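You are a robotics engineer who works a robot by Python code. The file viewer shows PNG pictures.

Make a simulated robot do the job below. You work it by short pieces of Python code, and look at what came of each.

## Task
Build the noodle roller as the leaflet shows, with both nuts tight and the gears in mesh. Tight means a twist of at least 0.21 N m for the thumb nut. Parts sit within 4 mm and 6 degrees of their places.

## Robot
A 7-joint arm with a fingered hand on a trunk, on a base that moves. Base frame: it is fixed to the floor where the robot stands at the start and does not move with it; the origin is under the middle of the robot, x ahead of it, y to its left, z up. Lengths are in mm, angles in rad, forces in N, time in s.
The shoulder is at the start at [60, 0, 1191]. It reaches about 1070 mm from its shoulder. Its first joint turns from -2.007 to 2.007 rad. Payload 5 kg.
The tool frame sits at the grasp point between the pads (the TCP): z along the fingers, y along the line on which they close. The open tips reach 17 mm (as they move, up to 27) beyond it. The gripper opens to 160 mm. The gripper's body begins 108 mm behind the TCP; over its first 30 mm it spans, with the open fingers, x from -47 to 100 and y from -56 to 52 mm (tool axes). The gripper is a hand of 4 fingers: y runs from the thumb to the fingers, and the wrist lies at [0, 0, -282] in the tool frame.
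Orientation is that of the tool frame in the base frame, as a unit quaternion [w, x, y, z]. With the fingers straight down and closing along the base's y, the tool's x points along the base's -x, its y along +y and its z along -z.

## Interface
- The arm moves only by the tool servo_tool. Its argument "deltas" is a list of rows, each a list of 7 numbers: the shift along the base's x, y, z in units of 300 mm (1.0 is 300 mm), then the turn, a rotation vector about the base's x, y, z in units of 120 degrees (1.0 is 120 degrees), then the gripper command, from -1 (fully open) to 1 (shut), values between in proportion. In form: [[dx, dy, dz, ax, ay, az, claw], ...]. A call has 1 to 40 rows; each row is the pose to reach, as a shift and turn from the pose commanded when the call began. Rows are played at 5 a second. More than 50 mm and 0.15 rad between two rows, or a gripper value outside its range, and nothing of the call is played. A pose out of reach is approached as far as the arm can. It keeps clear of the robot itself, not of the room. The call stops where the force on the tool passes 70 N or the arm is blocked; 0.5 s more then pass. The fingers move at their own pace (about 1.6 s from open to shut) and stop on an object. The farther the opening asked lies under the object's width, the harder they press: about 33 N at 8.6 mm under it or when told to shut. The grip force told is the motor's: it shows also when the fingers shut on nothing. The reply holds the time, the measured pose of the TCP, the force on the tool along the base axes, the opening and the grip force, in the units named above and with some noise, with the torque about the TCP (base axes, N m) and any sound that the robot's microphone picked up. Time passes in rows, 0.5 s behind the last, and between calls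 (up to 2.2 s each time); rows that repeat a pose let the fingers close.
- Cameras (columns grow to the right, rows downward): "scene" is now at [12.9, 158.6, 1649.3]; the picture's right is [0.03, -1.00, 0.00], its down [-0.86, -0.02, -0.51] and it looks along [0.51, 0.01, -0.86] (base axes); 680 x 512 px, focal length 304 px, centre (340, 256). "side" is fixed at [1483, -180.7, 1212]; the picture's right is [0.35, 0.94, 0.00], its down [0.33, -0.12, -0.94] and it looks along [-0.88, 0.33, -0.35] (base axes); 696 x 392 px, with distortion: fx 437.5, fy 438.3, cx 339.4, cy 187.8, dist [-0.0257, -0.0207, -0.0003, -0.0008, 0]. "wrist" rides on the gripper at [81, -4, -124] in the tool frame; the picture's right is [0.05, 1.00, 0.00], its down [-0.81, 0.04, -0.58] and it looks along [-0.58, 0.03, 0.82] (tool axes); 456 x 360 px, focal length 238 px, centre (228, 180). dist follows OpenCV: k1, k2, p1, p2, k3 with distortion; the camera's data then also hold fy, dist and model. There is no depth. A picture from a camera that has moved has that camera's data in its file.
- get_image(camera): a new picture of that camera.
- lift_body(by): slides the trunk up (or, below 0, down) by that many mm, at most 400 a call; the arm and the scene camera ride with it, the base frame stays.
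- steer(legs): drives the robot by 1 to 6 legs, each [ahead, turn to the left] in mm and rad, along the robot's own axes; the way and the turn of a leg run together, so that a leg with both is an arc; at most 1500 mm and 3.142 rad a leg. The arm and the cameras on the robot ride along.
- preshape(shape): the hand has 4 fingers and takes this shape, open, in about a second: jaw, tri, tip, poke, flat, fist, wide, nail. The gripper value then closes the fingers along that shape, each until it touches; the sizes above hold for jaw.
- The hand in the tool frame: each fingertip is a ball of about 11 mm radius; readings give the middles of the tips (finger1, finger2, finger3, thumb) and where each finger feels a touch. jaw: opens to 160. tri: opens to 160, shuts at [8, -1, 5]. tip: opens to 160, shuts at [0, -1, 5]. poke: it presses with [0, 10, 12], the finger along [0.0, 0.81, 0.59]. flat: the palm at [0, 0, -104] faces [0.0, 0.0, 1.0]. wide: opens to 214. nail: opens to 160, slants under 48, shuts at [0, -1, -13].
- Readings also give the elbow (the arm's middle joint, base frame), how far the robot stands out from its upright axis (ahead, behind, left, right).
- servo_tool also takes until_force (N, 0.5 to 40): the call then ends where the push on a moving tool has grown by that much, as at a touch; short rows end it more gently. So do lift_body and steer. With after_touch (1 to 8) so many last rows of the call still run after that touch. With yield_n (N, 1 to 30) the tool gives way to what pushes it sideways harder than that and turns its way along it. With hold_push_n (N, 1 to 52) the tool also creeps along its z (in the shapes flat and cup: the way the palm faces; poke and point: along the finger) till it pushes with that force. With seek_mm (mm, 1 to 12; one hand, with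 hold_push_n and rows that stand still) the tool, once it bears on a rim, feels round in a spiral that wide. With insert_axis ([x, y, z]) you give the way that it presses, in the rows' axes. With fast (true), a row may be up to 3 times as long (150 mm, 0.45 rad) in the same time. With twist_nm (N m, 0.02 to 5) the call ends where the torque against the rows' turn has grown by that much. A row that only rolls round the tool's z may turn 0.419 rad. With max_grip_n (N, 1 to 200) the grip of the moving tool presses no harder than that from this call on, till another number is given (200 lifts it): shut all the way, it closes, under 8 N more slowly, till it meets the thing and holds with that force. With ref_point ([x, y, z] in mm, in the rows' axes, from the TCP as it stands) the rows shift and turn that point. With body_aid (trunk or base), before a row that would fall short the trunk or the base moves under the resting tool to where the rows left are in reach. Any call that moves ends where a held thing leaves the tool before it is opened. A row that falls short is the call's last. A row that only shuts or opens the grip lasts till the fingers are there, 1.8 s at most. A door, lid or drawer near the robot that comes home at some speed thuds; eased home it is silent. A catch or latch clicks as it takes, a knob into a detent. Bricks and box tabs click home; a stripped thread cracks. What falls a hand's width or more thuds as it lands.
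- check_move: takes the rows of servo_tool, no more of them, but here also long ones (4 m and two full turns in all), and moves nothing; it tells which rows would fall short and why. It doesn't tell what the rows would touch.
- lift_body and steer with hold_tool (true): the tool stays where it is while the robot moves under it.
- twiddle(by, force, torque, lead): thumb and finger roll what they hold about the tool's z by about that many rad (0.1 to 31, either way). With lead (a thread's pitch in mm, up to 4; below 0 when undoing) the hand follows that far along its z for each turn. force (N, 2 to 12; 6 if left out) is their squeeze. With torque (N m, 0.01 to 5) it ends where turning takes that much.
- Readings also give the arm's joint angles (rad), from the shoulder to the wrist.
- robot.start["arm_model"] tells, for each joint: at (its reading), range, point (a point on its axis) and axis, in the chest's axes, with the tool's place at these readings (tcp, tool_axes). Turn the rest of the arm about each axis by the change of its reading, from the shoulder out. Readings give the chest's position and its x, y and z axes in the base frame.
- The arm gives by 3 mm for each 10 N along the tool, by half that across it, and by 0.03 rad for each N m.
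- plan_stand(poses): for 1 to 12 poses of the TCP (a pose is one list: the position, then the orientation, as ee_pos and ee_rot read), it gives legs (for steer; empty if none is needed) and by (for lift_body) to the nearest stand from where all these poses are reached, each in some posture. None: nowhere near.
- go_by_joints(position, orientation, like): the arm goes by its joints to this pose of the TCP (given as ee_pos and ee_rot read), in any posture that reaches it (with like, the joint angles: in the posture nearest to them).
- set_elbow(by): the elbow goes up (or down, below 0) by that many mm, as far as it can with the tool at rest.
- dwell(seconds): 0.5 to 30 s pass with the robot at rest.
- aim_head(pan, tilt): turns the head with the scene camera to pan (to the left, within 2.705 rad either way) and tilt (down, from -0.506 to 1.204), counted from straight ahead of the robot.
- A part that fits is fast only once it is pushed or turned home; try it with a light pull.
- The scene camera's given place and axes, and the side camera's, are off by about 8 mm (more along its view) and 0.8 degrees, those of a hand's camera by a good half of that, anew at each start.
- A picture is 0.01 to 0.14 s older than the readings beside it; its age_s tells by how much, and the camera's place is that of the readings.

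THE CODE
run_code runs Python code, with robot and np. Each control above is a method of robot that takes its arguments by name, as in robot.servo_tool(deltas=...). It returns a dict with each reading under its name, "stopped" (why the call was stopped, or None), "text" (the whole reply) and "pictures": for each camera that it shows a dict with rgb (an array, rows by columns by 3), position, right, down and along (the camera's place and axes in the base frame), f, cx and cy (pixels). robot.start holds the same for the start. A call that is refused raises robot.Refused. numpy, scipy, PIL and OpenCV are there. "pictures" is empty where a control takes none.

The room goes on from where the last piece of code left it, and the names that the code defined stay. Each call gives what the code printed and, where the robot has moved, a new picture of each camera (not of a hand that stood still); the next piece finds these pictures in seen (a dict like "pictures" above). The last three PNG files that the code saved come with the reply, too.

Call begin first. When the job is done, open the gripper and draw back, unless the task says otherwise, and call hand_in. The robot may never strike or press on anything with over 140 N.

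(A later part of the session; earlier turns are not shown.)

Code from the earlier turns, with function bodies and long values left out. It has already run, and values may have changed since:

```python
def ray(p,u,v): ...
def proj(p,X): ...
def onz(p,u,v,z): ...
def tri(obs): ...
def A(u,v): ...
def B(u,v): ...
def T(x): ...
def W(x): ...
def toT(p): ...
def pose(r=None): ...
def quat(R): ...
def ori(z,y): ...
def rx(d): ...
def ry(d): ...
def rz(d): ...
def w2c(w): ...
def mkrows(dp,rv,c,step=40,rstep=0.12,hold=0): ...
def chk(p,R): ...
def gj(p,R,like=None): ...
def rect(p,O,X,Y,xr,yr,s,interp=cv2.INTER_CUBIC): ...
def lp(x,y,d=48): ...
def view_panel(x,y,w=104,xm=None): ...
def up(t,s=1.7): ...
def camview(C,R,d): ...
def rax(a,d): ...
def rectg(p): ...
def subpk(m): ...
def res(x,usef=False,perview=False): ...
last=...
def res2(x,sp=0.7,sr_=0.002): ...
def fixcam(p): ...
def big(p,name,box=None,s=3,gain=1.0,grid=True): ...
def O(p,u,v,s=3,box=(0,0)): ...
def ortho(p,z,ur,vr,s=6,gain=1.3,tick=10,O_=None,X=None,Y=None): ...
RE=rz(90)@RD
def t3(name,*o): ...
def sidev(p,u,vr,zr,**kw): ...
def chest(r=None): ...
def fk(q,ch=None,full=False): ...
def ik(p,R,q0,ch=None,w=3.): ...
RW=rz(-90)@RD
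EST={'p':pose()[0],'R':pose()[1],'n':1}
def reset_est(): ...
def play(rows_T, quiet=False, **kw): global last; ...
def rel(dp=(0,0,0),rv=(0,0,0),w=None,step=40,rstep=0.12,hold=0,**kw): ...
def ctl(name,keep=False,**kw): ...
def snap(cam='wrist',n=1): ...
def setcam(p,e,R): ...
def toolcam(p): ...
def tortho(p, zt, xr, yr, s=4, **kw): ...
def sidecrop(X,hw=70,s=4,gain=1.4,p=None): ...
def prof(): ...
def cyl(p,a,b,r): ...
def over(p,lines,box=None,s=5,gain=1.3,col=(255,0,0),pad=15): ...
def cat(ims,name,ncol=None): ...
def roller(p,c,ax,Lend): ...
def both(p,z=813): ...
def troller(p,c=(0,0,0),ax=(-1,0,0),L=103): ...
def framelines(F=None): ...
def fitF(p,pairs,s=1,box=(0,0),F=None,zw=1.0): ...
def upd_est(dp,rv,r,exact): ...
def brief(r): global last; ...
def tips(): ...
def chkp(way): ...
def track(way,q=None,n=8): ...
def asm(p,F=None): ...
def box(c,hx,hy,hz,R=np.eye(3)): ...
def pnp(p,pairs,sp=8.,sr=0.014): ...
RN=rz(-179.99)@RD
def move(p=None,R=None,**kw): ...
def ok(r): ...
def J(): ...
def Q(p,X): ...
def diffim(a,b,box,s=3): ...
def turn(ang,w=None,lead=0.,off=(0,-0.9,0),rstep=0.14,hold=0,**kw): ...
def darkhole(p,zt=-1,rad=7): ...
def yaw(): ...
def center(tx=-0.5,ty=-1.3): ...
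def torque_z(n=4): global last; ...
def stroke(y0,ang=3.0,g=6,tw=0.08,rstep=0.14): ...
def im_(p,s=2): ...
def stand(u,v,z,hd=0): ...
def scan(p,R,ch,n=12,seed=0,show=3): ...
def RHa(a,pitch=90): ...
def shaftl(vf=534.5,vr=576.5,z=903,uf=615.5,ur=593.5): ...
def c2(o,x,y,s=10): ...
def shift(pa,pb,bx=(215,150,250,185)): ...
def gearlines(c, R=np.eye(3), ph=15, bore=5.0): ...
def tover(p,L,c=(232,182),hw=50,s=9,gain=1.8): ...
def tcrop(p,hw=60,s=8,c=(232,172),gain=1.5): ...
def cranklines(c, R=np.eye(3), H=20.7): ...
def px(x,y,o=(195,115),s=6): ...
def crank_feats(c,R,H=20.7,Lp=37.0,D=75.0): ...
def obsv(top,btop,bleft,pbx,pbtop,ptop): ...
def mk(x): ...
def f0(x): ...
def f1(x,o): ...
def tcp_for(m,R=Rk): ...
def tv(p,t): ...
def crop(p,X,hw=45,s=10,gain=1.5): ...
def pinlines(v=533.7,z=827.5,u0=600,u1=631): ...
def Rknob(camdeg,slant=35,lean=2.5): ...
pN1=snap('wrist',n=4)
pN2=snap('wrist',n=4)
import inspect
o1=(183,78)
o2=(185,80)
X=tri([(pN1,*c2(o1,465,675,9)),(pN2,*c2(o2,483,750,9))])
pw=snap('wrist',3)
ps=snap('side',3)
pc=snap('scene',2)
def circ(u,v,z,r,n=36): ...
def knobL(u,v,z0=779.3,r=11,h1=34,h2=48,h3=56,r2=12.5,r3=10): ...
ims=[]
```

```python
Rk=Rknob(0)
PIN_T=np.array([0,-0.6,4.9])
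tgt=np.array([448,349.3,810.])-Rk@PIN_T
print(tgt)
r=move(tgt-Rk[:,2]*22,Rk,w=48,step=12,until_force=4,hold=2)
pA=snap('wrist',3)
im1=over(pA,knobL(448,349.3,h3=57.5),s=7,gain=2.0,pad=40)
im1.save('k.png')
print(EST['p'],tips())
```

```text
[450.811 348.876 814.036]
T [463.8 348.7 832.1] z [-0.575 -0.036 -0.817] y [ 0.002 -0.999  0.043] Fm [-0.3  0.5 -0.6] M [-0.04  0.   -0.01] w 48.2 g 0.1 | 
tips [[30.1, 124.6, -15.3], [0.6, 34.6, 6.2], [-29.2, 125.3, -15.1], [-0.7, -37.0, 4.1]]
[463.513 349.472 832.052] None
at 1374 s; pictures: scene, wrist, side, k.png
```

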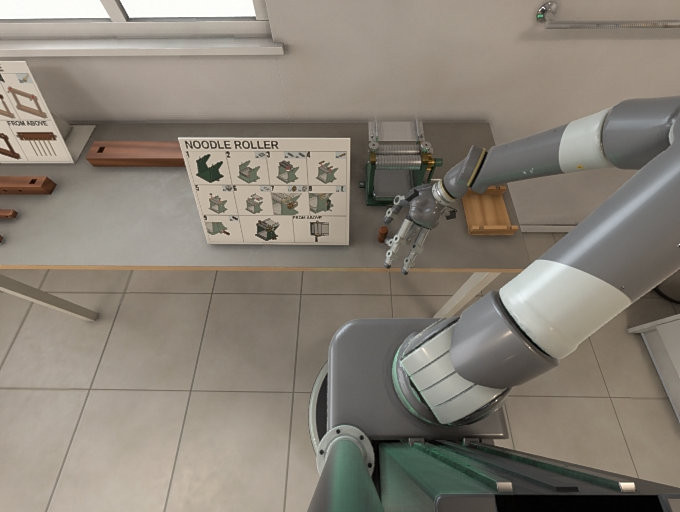

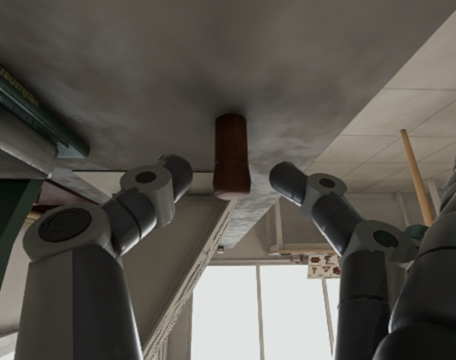

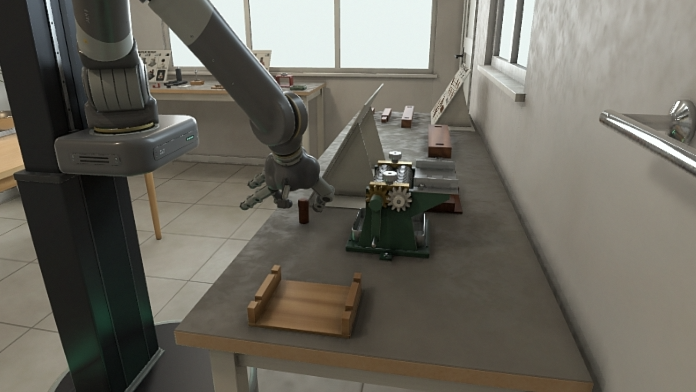

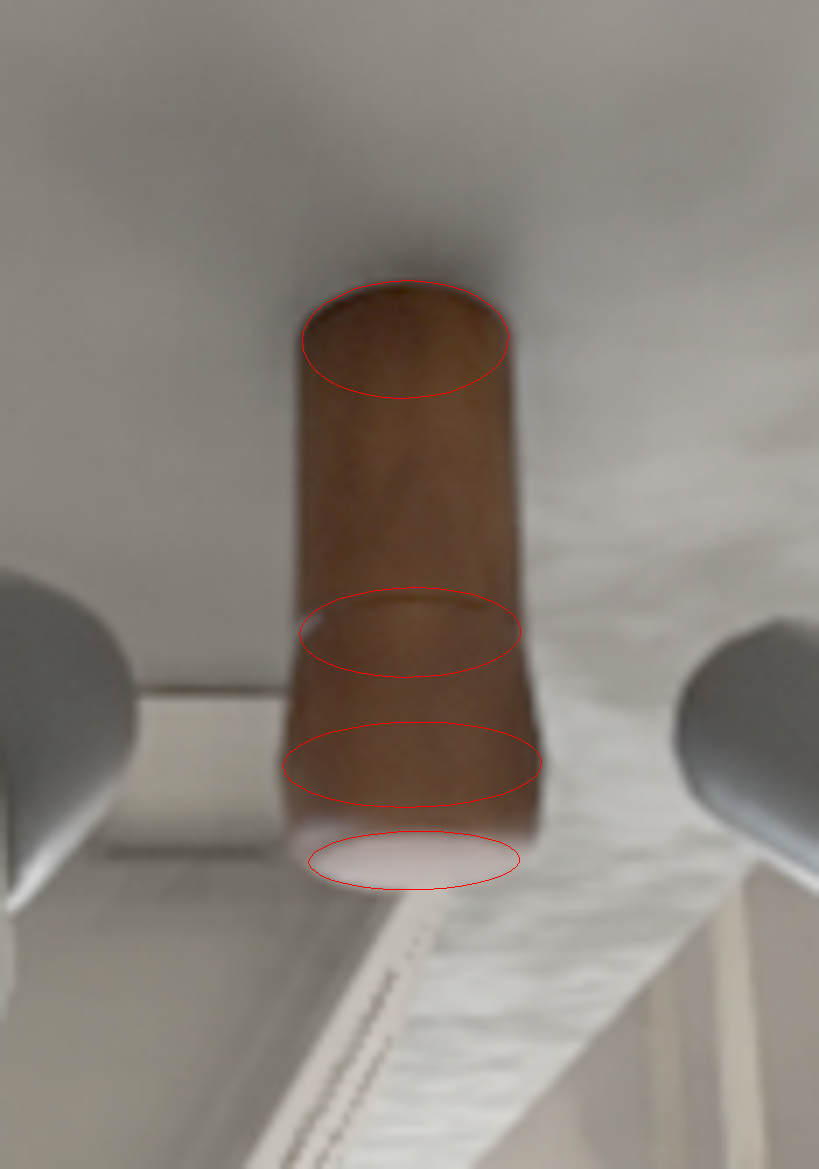

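```python
r=move(tgt,Rk,w=40,step=8,until_force=3,hold=2)
r=move(tgt,Rk,w=30,hold=3)
pB=snap('wrist',3)
im1=over(pB,knobL(448,349.3,h3=57.5),s=7,gain=2.0,pad=40)
im1.save('k.png')
print(EST['p'],EST['p']+EST['R']@PIN_T); tips()
```

```text
T [451.2 348.4 814.4] z [-0.577 -0.038 -0.816] y [ 0.002 -0.999  0.045] Fm [-0.1  0.3  0.3] M [ 0.03  0.02 -0.01] w 40.4 g 0.0 | 
T [451.2 348.4 814.5] z [-0.577 -0.036 -0.816] y [-0.    -0.999  0.044] Fm [-0.4  0.2 -0. ] M [-0.    0.02  0.  ] w 30.0 g 0.0 | 
[450.883 348.786 814.129] [448.07  349.21  810.095]
tips [[30.1, 124.6, -15.3], [0.6, 24.9, 5.8], [-30.4, 124.1, -15.5], [-0.4, -28.2, 3.9]]
at 1377 s; pictures: scene, wrist, side, k.png
```

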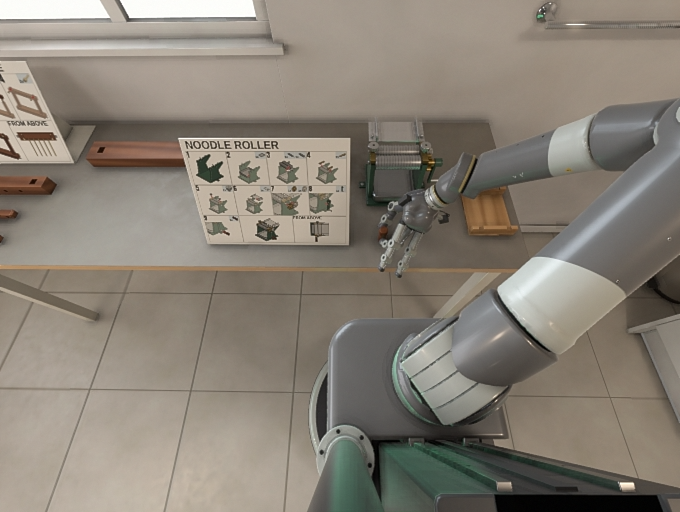

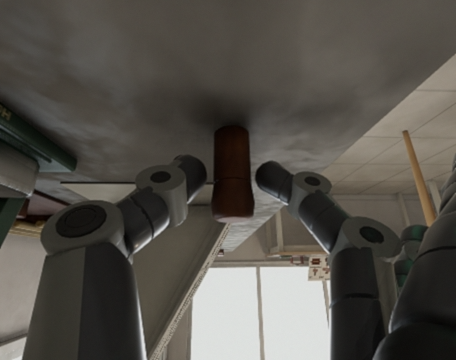

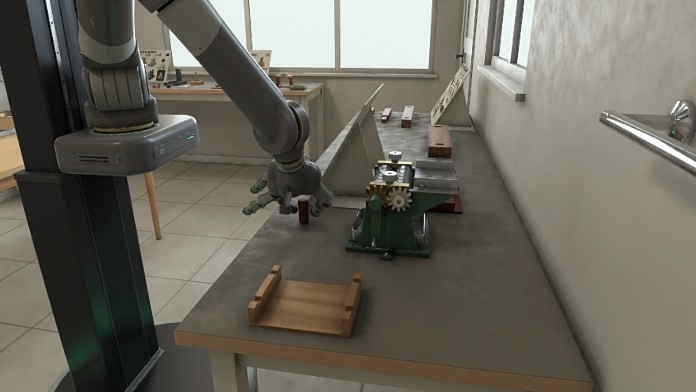

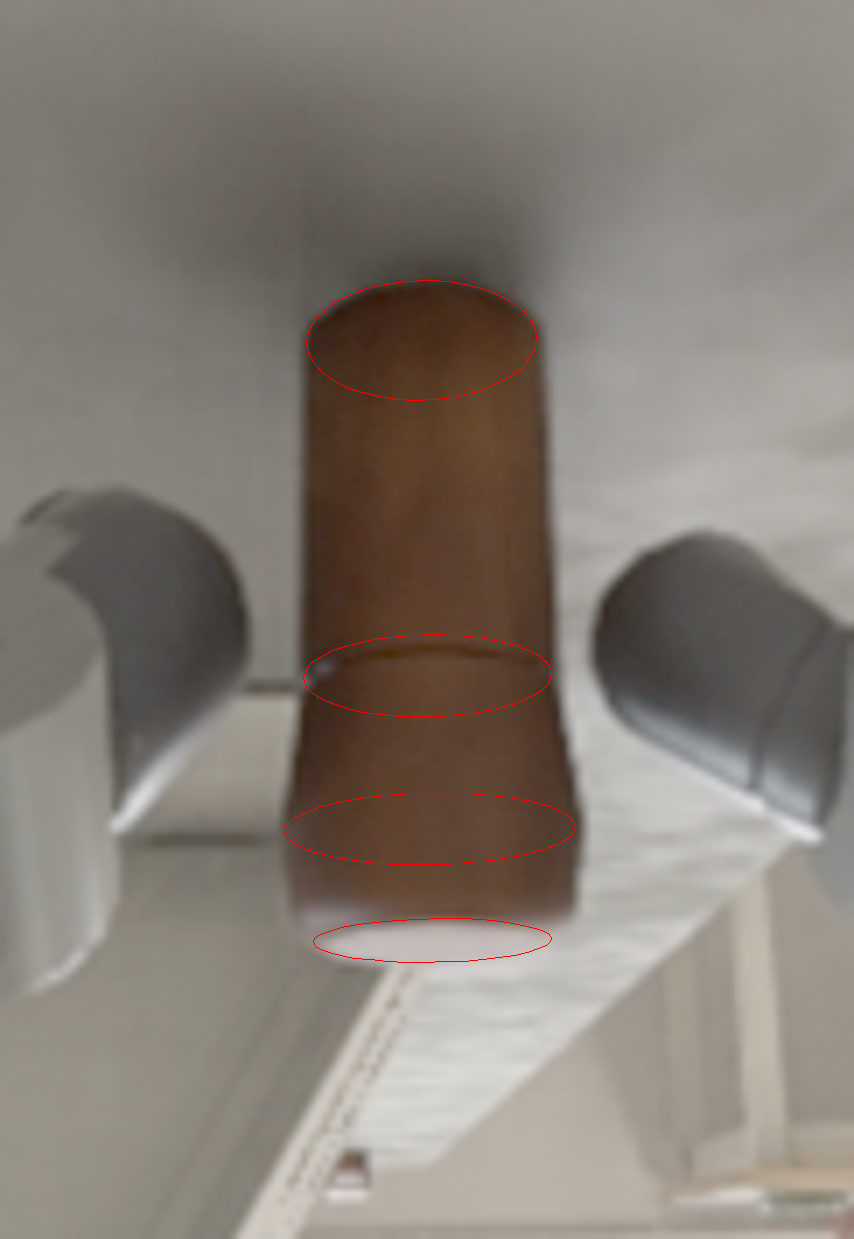

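```python
r=move(tgt,Rk,w=0,hold=4,max_grip_n=4)
tips()
print([l for l in last['text'].split('\n') if 'touch' in l or 'heard' in l])
pC=snap('wrist',3)
r=move(tgt,Rk,w=0,hold=4,max_grip_n=20)
tips()
print([l for l in last['text'].split('\n') if 'touch' in l or 'heard' in l])
pD=snap('wrist',3)
cat([over(p,knobL(448,349.3,h3=57.5),s=6,gain=2.0,pad=35) for p in (pC,pD)],'k.png')
```

```text
T [451.2 348.4 814.5] z [-0.577 -0.036 -0.816] y [-0.    -0.999  0.044] Fm [-0.1  0.1 -0.1] M [ 0.04 -0.02  0.02] w 17.7 g 3.8 | touch: [-, [1.0, 10.9, 5.4], -, [-1.2, -10.4, 5.8]]
tips [[29.2, 106.1, -0.9], [0.5, 20.1, 6.2], [-29.6, 106.0, -1.4], [-0.2, -21.9, 3.6]]
['touch: [-, [1.0, 10.9, 5.4], -, [-1.2, -10.4, 5.8]]']
T [451.3 348.5 814.3] z [-0.571 -0.039 -0.82 ] y [ 0.003 -0.999  0.045] Fm [-0.2 -0.   0. ] M [ 0.01 -0.04  0.  ] w 15.7 g 19.9 | touch: [-, [0.9, 11.3, 5.4], -, [-1.1, -11.6, 5.4]]
tips [[30.4, 96.6, 4.1], [0.3, 18.0, 5.6], [-29.6, 96.9, 4.2], [-0.1, -21.4, 3.8]]
['touch: [-, [0.9, 11.3, 5.4], -, [-1.1, -11.6, 5.4]]']
at 1380 s; pictures: scene, wrist, side, k.png
```

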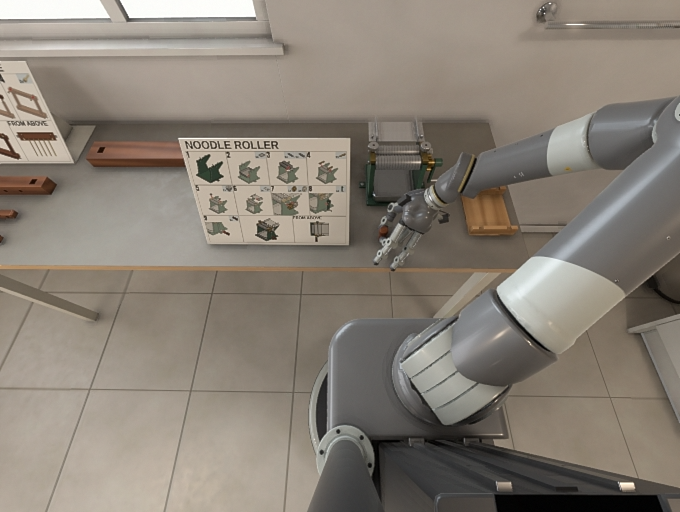

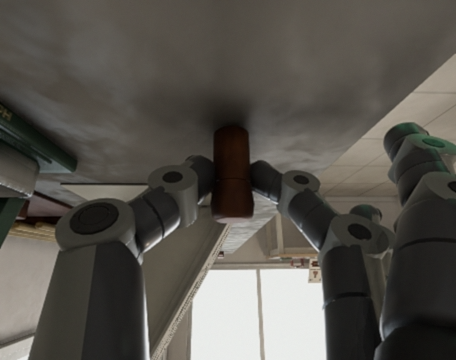

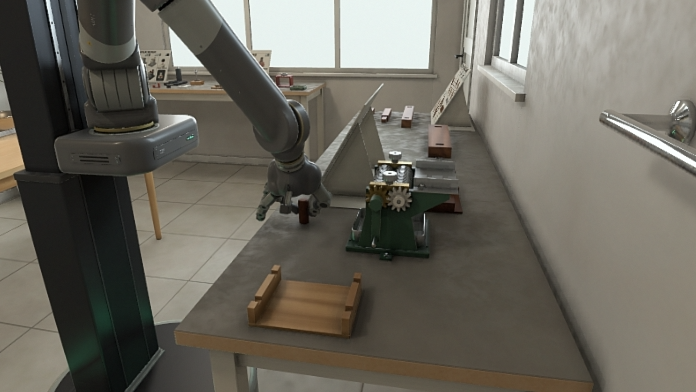

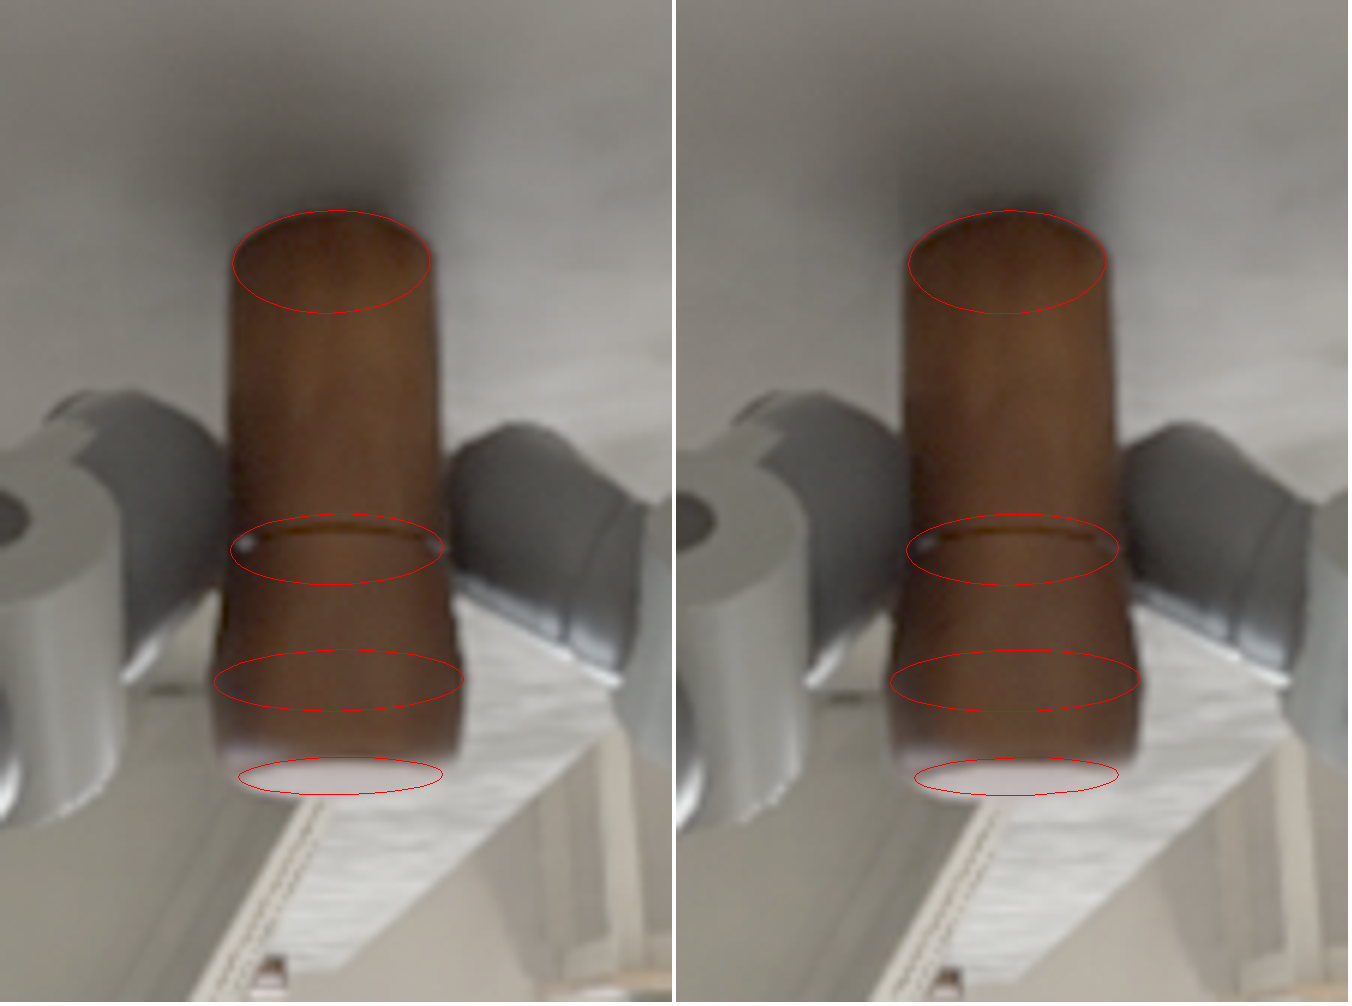

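```python
R0=EST['R'].copy(); P0=EST['p'].copy()
KB=R0.T@(np.array([448,349.3,779.3])-P0)   # bore mouth in tool
KA=R0.T@np.array([0,0,-1.])               # axis toward mouth in tool
print(KB,KA)
def knobT(KB,KA):
    a=KA/np.linalg.norm(KA); e1=np.cross(a,[0,1,0]); e1/=np.linalg.norm(e1); e2=np.cross(a,e1)
    t=np.linspace(0,2*np.pi,37)
    return [KB-a*h+r*(np.outer(np.cos(t),e1)+np.outer(np.sin(t),e2)) for h,r in ((0,11),(35,11),(48,12.6),(57.5,10))]
r=move(tgt+[0,0,12],Rk,w=0,step=4,hold=2)
pE=snap('wrist',3)
r=move(tgt+[0,0,22],ry(-15)@Rk,w=0,step=5,rstep=0.05,hold=2)
pF=snap('wrist',3)
cat([tover(p,knobT(KB,KA),c=(232,172),hw=60,s=6) for p in (pD,pE,pF)],'k.png')
```

```text
[17.526 -2.033 30.127] [ 0.572 -0.044  0.819]
T [450.7 348.2 825.2] z [-0.571 -0.039 -0.82 ] y [ 0.003 -0.999  0.045] Fm [-0.2 -0.3  0.2] M [-0.02 -0.   -0.01] w 15.7 g 20.5 | touch: [-, [1.4, 11.4, 4.7], -, [-1.0, -11.6, 4.9]]
T [450.7 346.6 836.3] z [-0.342 -0.03  -0.939] y [-0.014 -0.999  0.037] Fm [-0.2  0.1  0.1] M [ 0.03 -0.03  0.01] w 15.7 g 20.1 | touch: [-, [1.9, 11.1, 4.3], -, [-1.2, -10.6, 4.5]]
scaled by 0.8747697974217311
at 1383 s; pictures: scene, wrist, side, k.png
```

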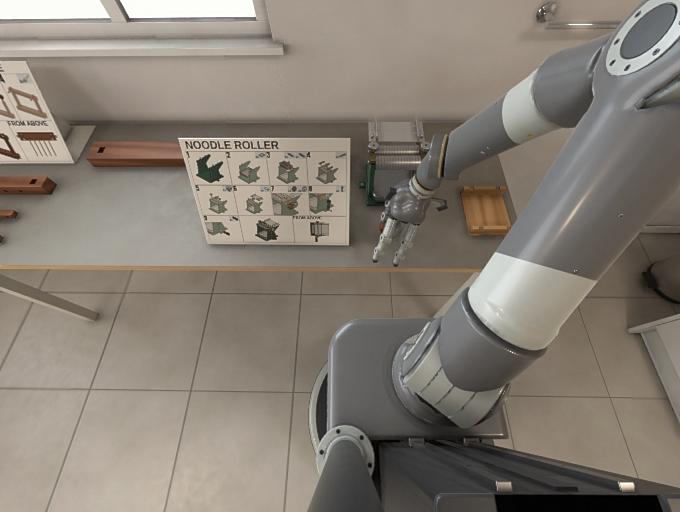

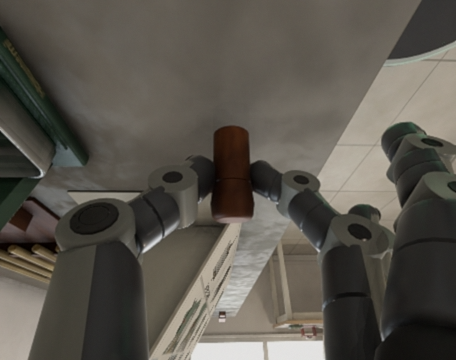

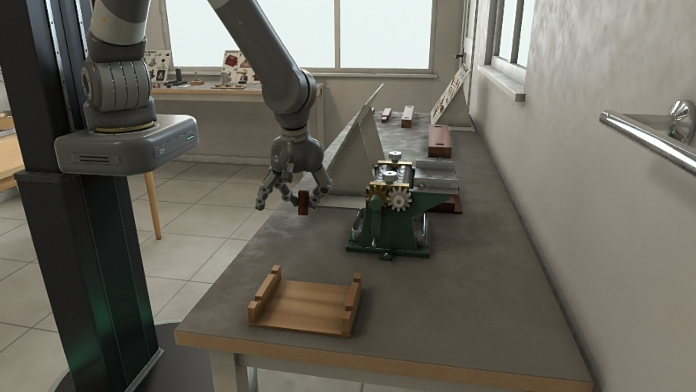

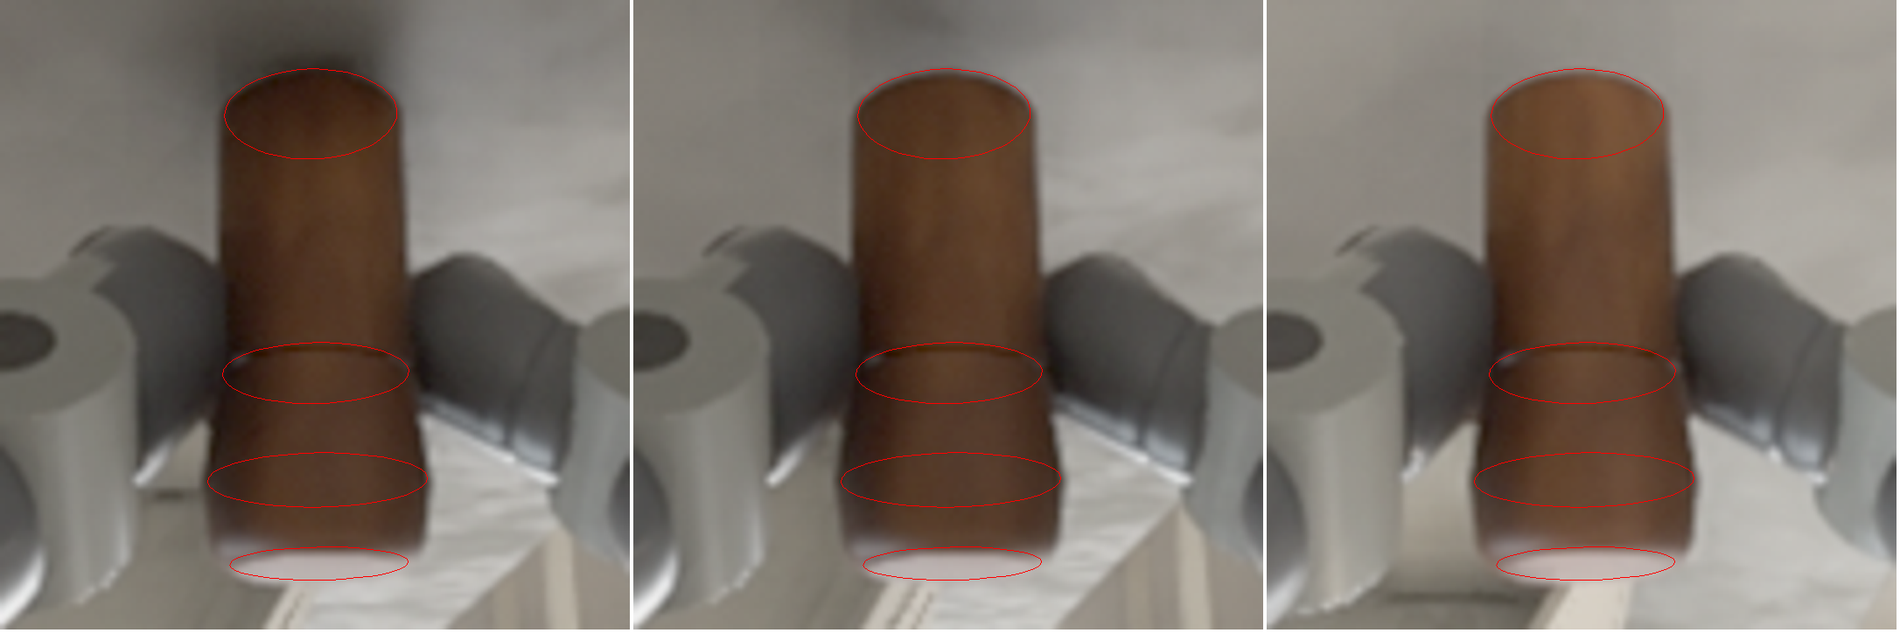

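```python
from scipy.spatial.transform import Rotation as Rot
r=move(np.array([520,360,960.]),ry(-20)@Rk,w=0,step=20,rstep=0.05,hold=1)
J()
for n in ('RD','RW','RN','RE'): print(n,np.round(globals()[n],2).tolist())
def align(R,a_tool,a_world):
    a=R@a_tool; a/=np.linalg.norm(a); ax=np.cross(a,a_world); s=np.linalg.norm(ax)
    return Rot.from_rotvec(ax/s*np.arcsin(s)).as_matrix()@R
Rins=align(RHa(90,55),KA,np.array([-1.,0,0]))
print(RHa(90,55),'\n',Rins, Rins@KA)
```

```text
T [518.8 360.6 959.8] z [-0.259 -0.038 -0.965] y [-0.016 -0.999  0.044] F [1.  0.1 0.5] M [ 0.    0.   -0.01] w 15.7 g 20.3 | touch: [-, [0.9, 10.5, 5.5], -, [-1.1, -10.5, 5.2]]
J [0.667, 0.248, 0.473, 2.115, -0.101, 1.052, 2.573] elbow [ 559.   60. 1474.] chest [ 497. -111. 1108.]
RD [[-0.0, -1.0, 0.0], [-1.0, 0.0, 0.0], [-0.0, 0.0, -1.0]]
RW [[-1.0, -0.0, 0.0], [-0.0, 1.0, 0.0], [0.0, 0.0, -1.0]]
RN [[-0.0, 1.0, 0.0], [1.0, 0.0, 0.0], [0.0, 0.0, -1.0]]
RE [[1.0, -0.0, 0.0], [-0.0, -1.0, 0.0], [0.0, 0.0, -1.0]]
[[-0.574 -0.    -0.819]
 [-0.     1.     0.   ]
 [ 0.819  0.    -0.574]] 
 [[-0.572  0.044 -0.819]
 [ 0.025  0.999  0.036]
 [ 0.82  -0.    -0.573]] [-1. -0. -0.]
at 1385 s; pictures: scene, wrist, side
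```

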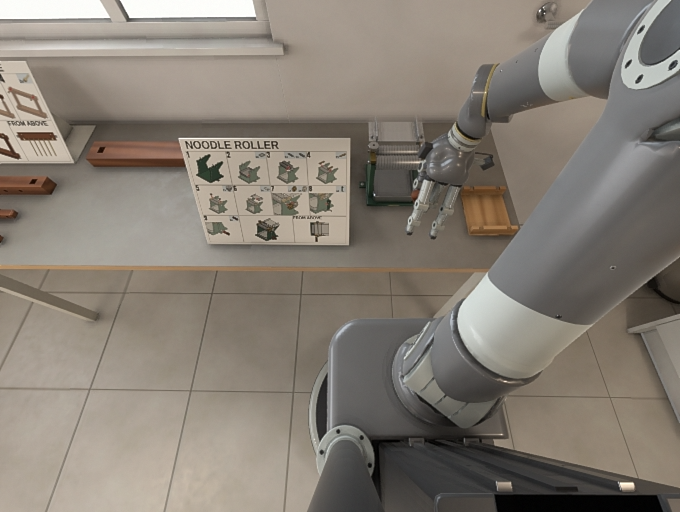

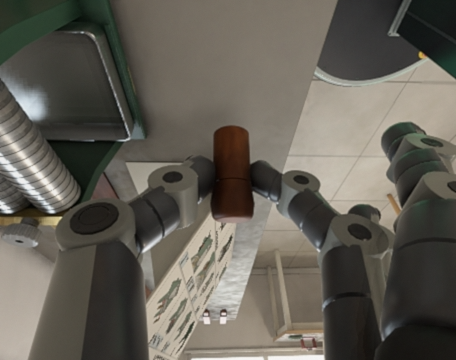

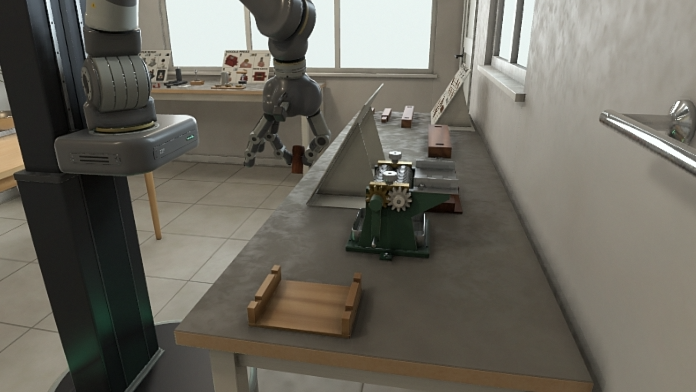

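```python
print(chkp([((660,400,980),RE),((660,400,980),RN),((680,400,980),RW),((720,530,960),Rins),((700,533,860),Rins),((680,533,828),Rins),((636,533,828),Rins)]))
```

```text
would fall short: row 19, 20, 21, 22, 23, 24, 25, 26, 27, 28 (row 19: joint 6, 7 at its end (1 is at the shoulder); short by 2.0 mm and 0.559 rad; another posture of the arm reaches the last pose; with body_aid the robot looks for a place from which the rows are in reach)
at 1385 s; pictures: scene, wrist, side
```

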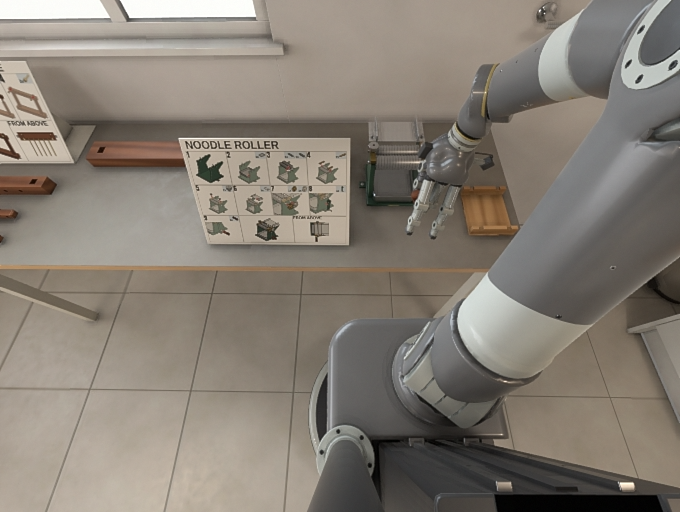

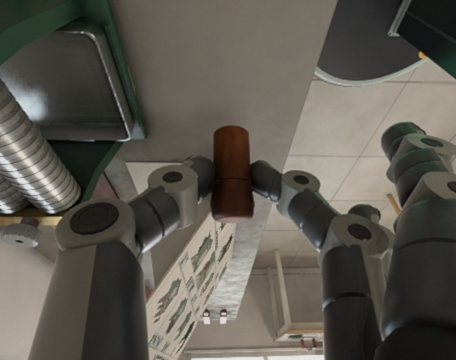

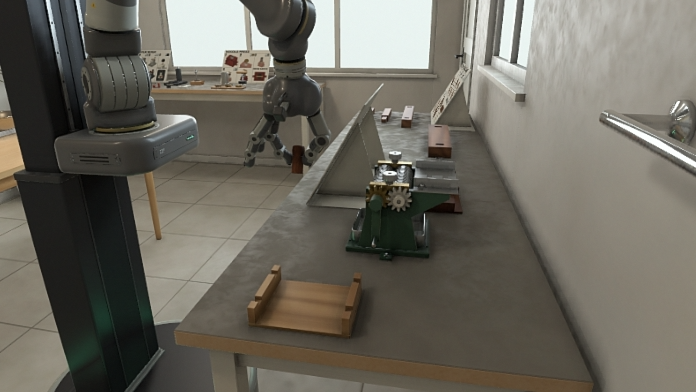

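```python
print(chkp([((660,400,980),RE),((660,400,980),RN)]))
r=move(np.array([660,400,980.]),RE,w=0,step=25,rstep=0.06); J()
r=move(np.array([660,400,980.]),RN,w=0,step=25,rstep=0.1); J()
print(chkp([((680,400,980),RW),((720,530,960),Rins),((700,533,860),Rins),((680,533,828),Rins),((636,533,828),Rins)]))
pG=snap('wrist',3)
tover(pG,knobT(KB,KA),c=(232,172),hw=60,s=6).save('k.png')
```

```text
every row is in reach
T [661.  400.6 980.3] z [-0.003  0.003 -1.   ] y [-0.004 -1.    -0.003] F [ 0.4 -0.3 -1.9] M [ 0.02 -0.01 -0.03] w 15.7 g 19.9 | touch: [-, [1.6, 11.3, 4.8], -, [-1.4, -10.8, 5.2]]
J [0.675, 0.295, 0.36, 1.943, -0.415, 1.08, 2.611] elbow [ 576.   73. 1468.] chest [ 497. -112. 1107.]
T [659.2 401.8 979.7] z [-0.006  0.001 -1.   ] y [ 1.     0.001 -0.006] F [-0.2  0.3  0.4] M [ 0.    0.01 -0.01] w 15.7 g 20.2 | touch: [-, [1.2, 11.4, 5.3], -, [-0.5, -11.0, 5.3]]
J [0.899, 0.335, 0.628, 1.943, -0.532, 1.1, 1.129] elbow [ 602.   65. 1462.] chest [ 498. -113. 1108.]
every row is in reach
at 1390 s; pictures: scene, wrist, side, k.png
```

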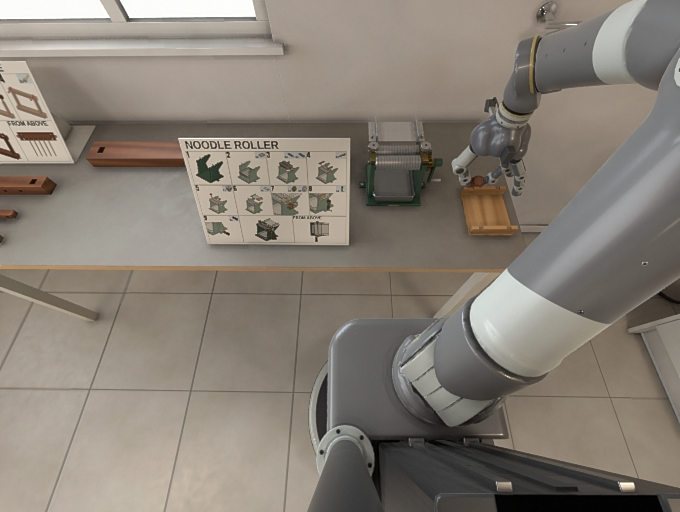

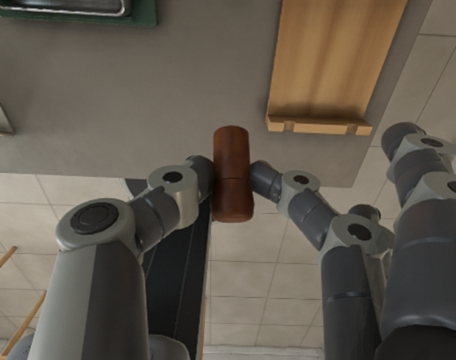

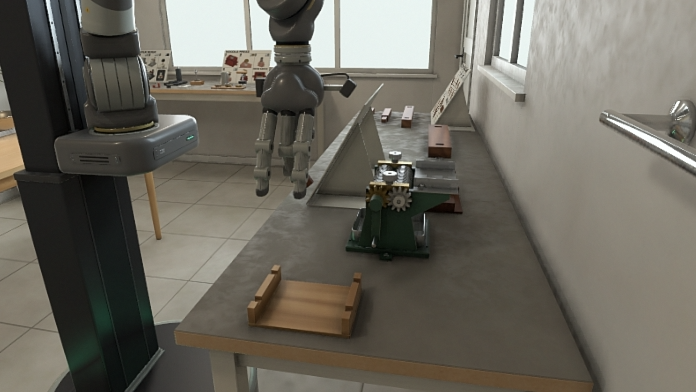

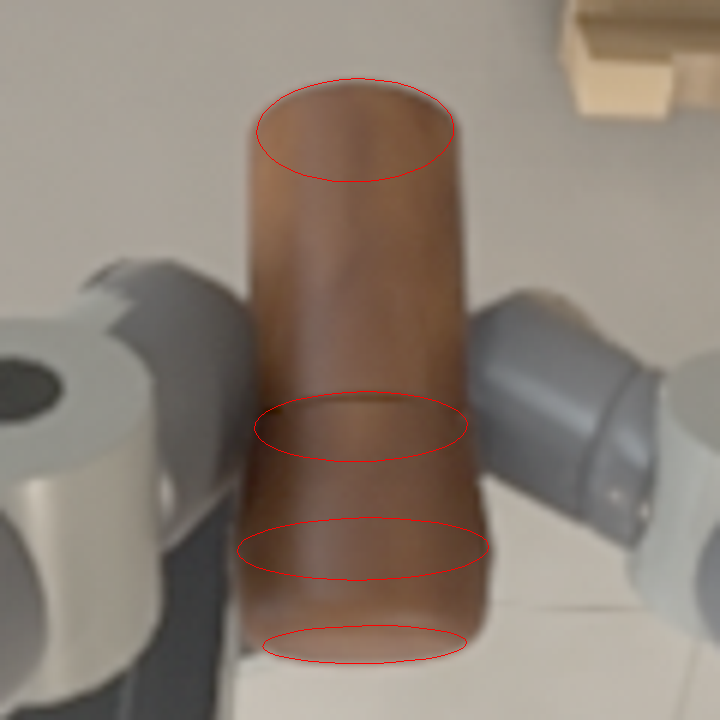

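```python
r=move(np.array([690,420,980.]),RW,w=0,step=25,rstep=0.1); J()
r=move(np.array([720,520,950.]),Rins,w=0,step=20,rstep=0.06,hold=2); J()
pG=snap('wrist',3)
tover(pG,knobT(KB,KA),c=(232,172),hw=60,s=6).save('k.png')
```

```text
T [689.6 418.8 979.9] z [-0.001 -0.002 -1.   ] y [ 0.     1.    -0.002] F [-0.4 -0.5  0.6] M [-0.02  0.01 -0.04] w 15.7 g 19.7 | touch: [-, [-0.3, 10.8, 5.4], -, [-0.4, -10.2, 5.7]]
J [1.117, 0.492, 0.897, 1.845, -0.773, 1.203, -0.356] elbow [ 666.   67. 1437.] chest [ 498. -113. 1108.]
T [718.4 519.9 950.4] z [-0.82   0.035 -0.572] y [ 0.045  0.999 -0.002] Fm [-0.  -0.2 -0.3] M [-0.01  0.01  0.01] w 15.7 g 20.2 | touch: [-, [0.3, 12.0, 4.0], -, [-1.1, -10.5, 5.2]]
J [1.08, 1.236, 0.901, 0.998, -0.607, 1.934, -1.031] elbow [ 810.  154. 1210.] chest [ 498. -113. 1108.]
at 1398 s; pictures: scene, wrist, side, k.png
```

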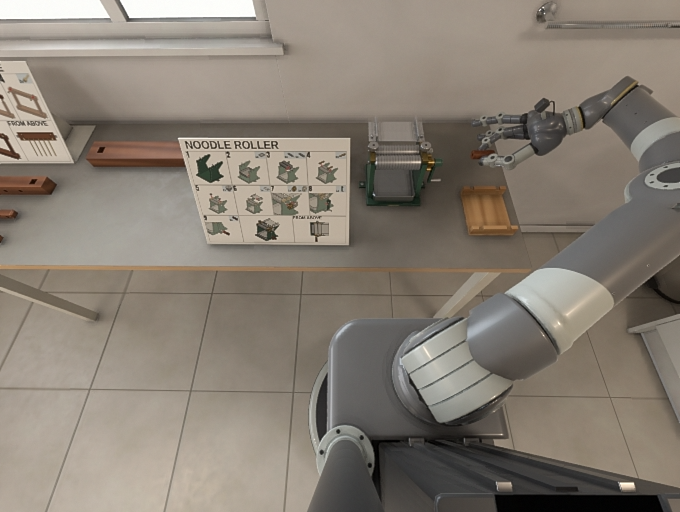

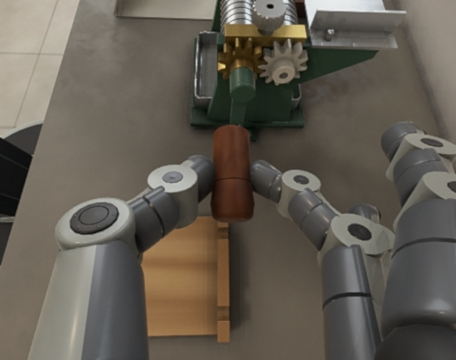

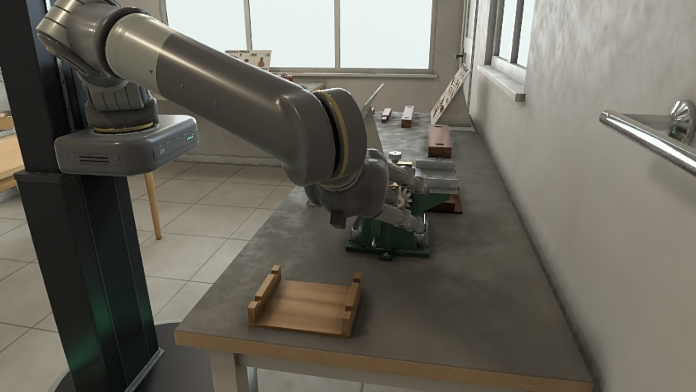

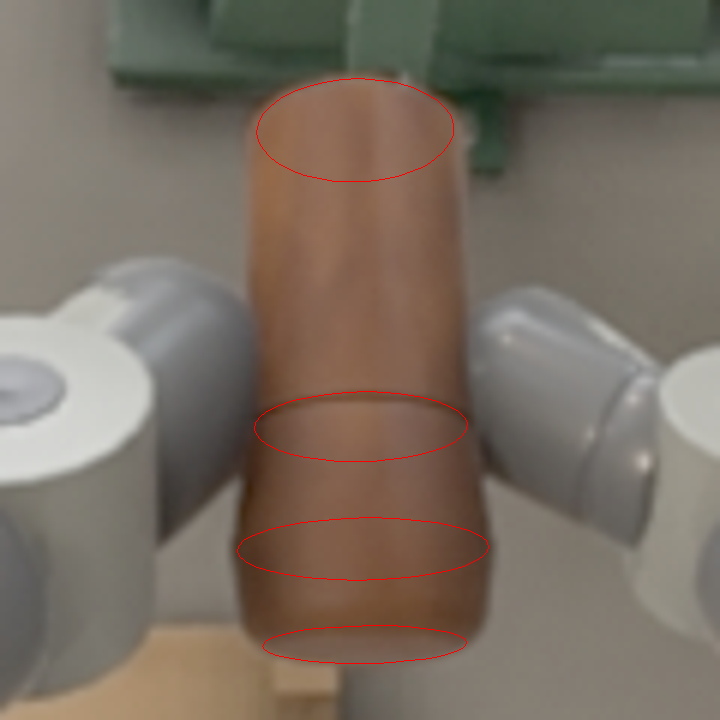

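```python
print(Rins@KB)
r=move(np.array([682,533,880.]),Rins,w=0,step=15,until_force=4,hold=1)
V=[]
for v,z in ((488,850),(533,850),(578,850)):
    r=move(np.array([682,v,z*1.]),Rins,w=0,step=12,until_force=4,hold=3)
    ok(r)
    V.append(snap('wrist',4))
J()
cat([over(p,pinlines(),s=9,gain=1.7,pad=18) for p in V],'k.png')
```

```text
[-34.789  -0.505  -2.9  ]
T [681.8 533.4 880. ] z [-0.819  0.035 -0.572] y [ 0.044  0.999 -0.002] F [ 0.3 -0.2 -1.1] M [ 0.    0.01 -0.03] w 15.7 g 19.9 | touch: [-, [0.2, 11.1, 4.7], -, [-1.2, -10.7, 5.1]]
T [682.7 488.7 849.3] z [-0.818  0.036 -0.574] y [ 0.044  0.999 -0.001] Fm [ 0.1 -0.1  0. ] M [ 0.01  0.05 -0.01] w 15.7 g 20.4 | touch: [-, [-0.1, 11.1, 4.9], -, [-0.6, -10.8, 5.5]]
T [681.5 532.8 850.1] z [-0.819  0.033 -0.573] y [ 0.043  0.999 -0.004] Fm [ 0.3  0.3 -0.1] M [ 0.    0.   -0.02] w 15.7 g 19.6 | touch: [-, [0.0, 10.9, 5.1], -, [-1.2, -11.2, 4.4]]
T [682.  579.9 849.3] z [-0.819  0.033 -0.573] y [ 0.043  0.999 -0.004] Fm [ 0.1 -0.2  0.1] M [-0.01  0.01 -0.02] w 15.7 g 20.0 | touch: [-, [-0.1, 11.0, 5.6], -, [-0.1, -10.9, 5.0]]
J [0.894, 1.452, 0.873, 0.756, -0.634, 1.885, -1.03] elbow [ 776.  215. 1129.] chest [ 498. -114. 1108.]
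at 1410 s; pictures: scene, wrist, side, k.png
```

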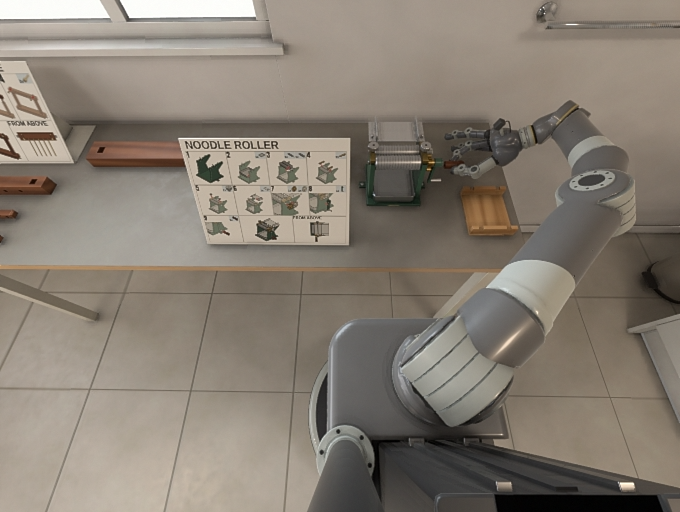

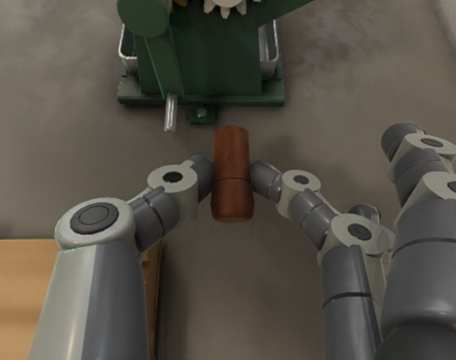

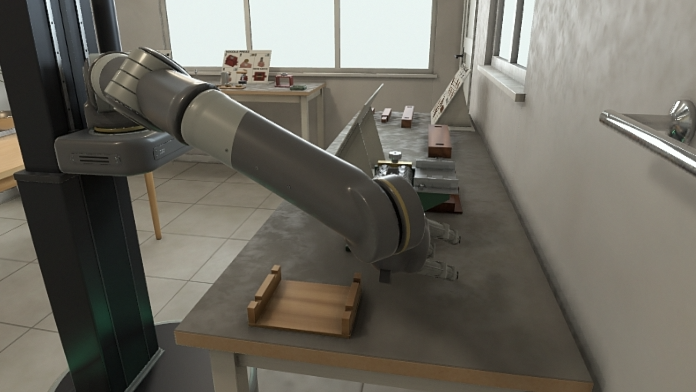

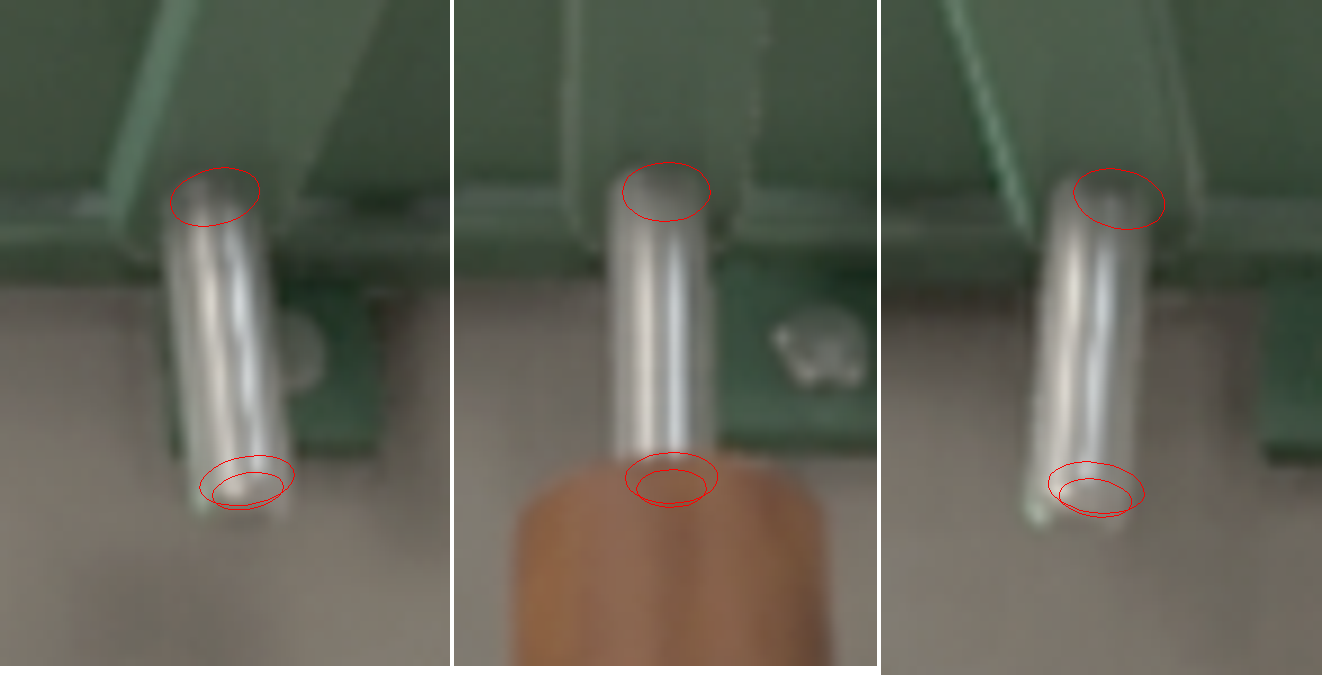

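```python
for v,z in ((603,845),(560,845),(505,845),(465,845)):
    r=move(np.array([676,v,z*1.]),Rins,w=0,step=12,until_force=4,hold=3)
    ok(r)
    V.append(snap('wrist',8))
ims=[ortho(p,829,(590,645),(515,552),s=8,gain=1.6,tick=5) for p in (V[6],V[0],V[5],V[4],V[2],V[3])]
cat(ims,'k.png',ncol=3)
```

```text
T [677.2 603.5 846.1] z [-0.819  0.033 -0.573] y [ 0.043  0.999 -0.004] Fm [-0.  -0.5 -0.1] M [-0.01  0.01  0.01] w 16.3 g 20.0 | touch: [-, [-0.2, 11.3, 4.9], -, [-0.9, -11.0, 5.5]]
T [675.8 561.  845.1] z [-0.818  0.036 -0.574] y [ 0.046  0.999 -0.002] Fm [-0.  -0.3 -0.6] M [0.01 0.01 0.01] w 16.3 g 20.0 | touch: [-, [0.3, 10.8, 5.0], -, [-0.4, -10.3, 5.2]]
T [675.2 504.8 845.2] z [-0.819  0.033 -0.573] y [ 0.042  0.999 -0.003] Fm [-0.4 -0.1 -0.4] M [-0.    0.02  0.03] w 16.3 g 20.0 | touch: [-, [-0.2, 11.1, 4.8], -, [-1.3, -11.0, 4.9]]
T [676.6 464.8 843.9] z [-0.819  0.033 -0.573] y [ 0.042  0.999 -0.003] Fm [-0.3 -0.2  0. ] M [-0.04 -0.05  0.  ] w 16.3 g 20.4 | touch: [-, [-0.1, 11.1, 5.2], -, [-1.1, -11.2, 4.8]]
at 1419 s; pictures: scene, wrist, side, k.png
```

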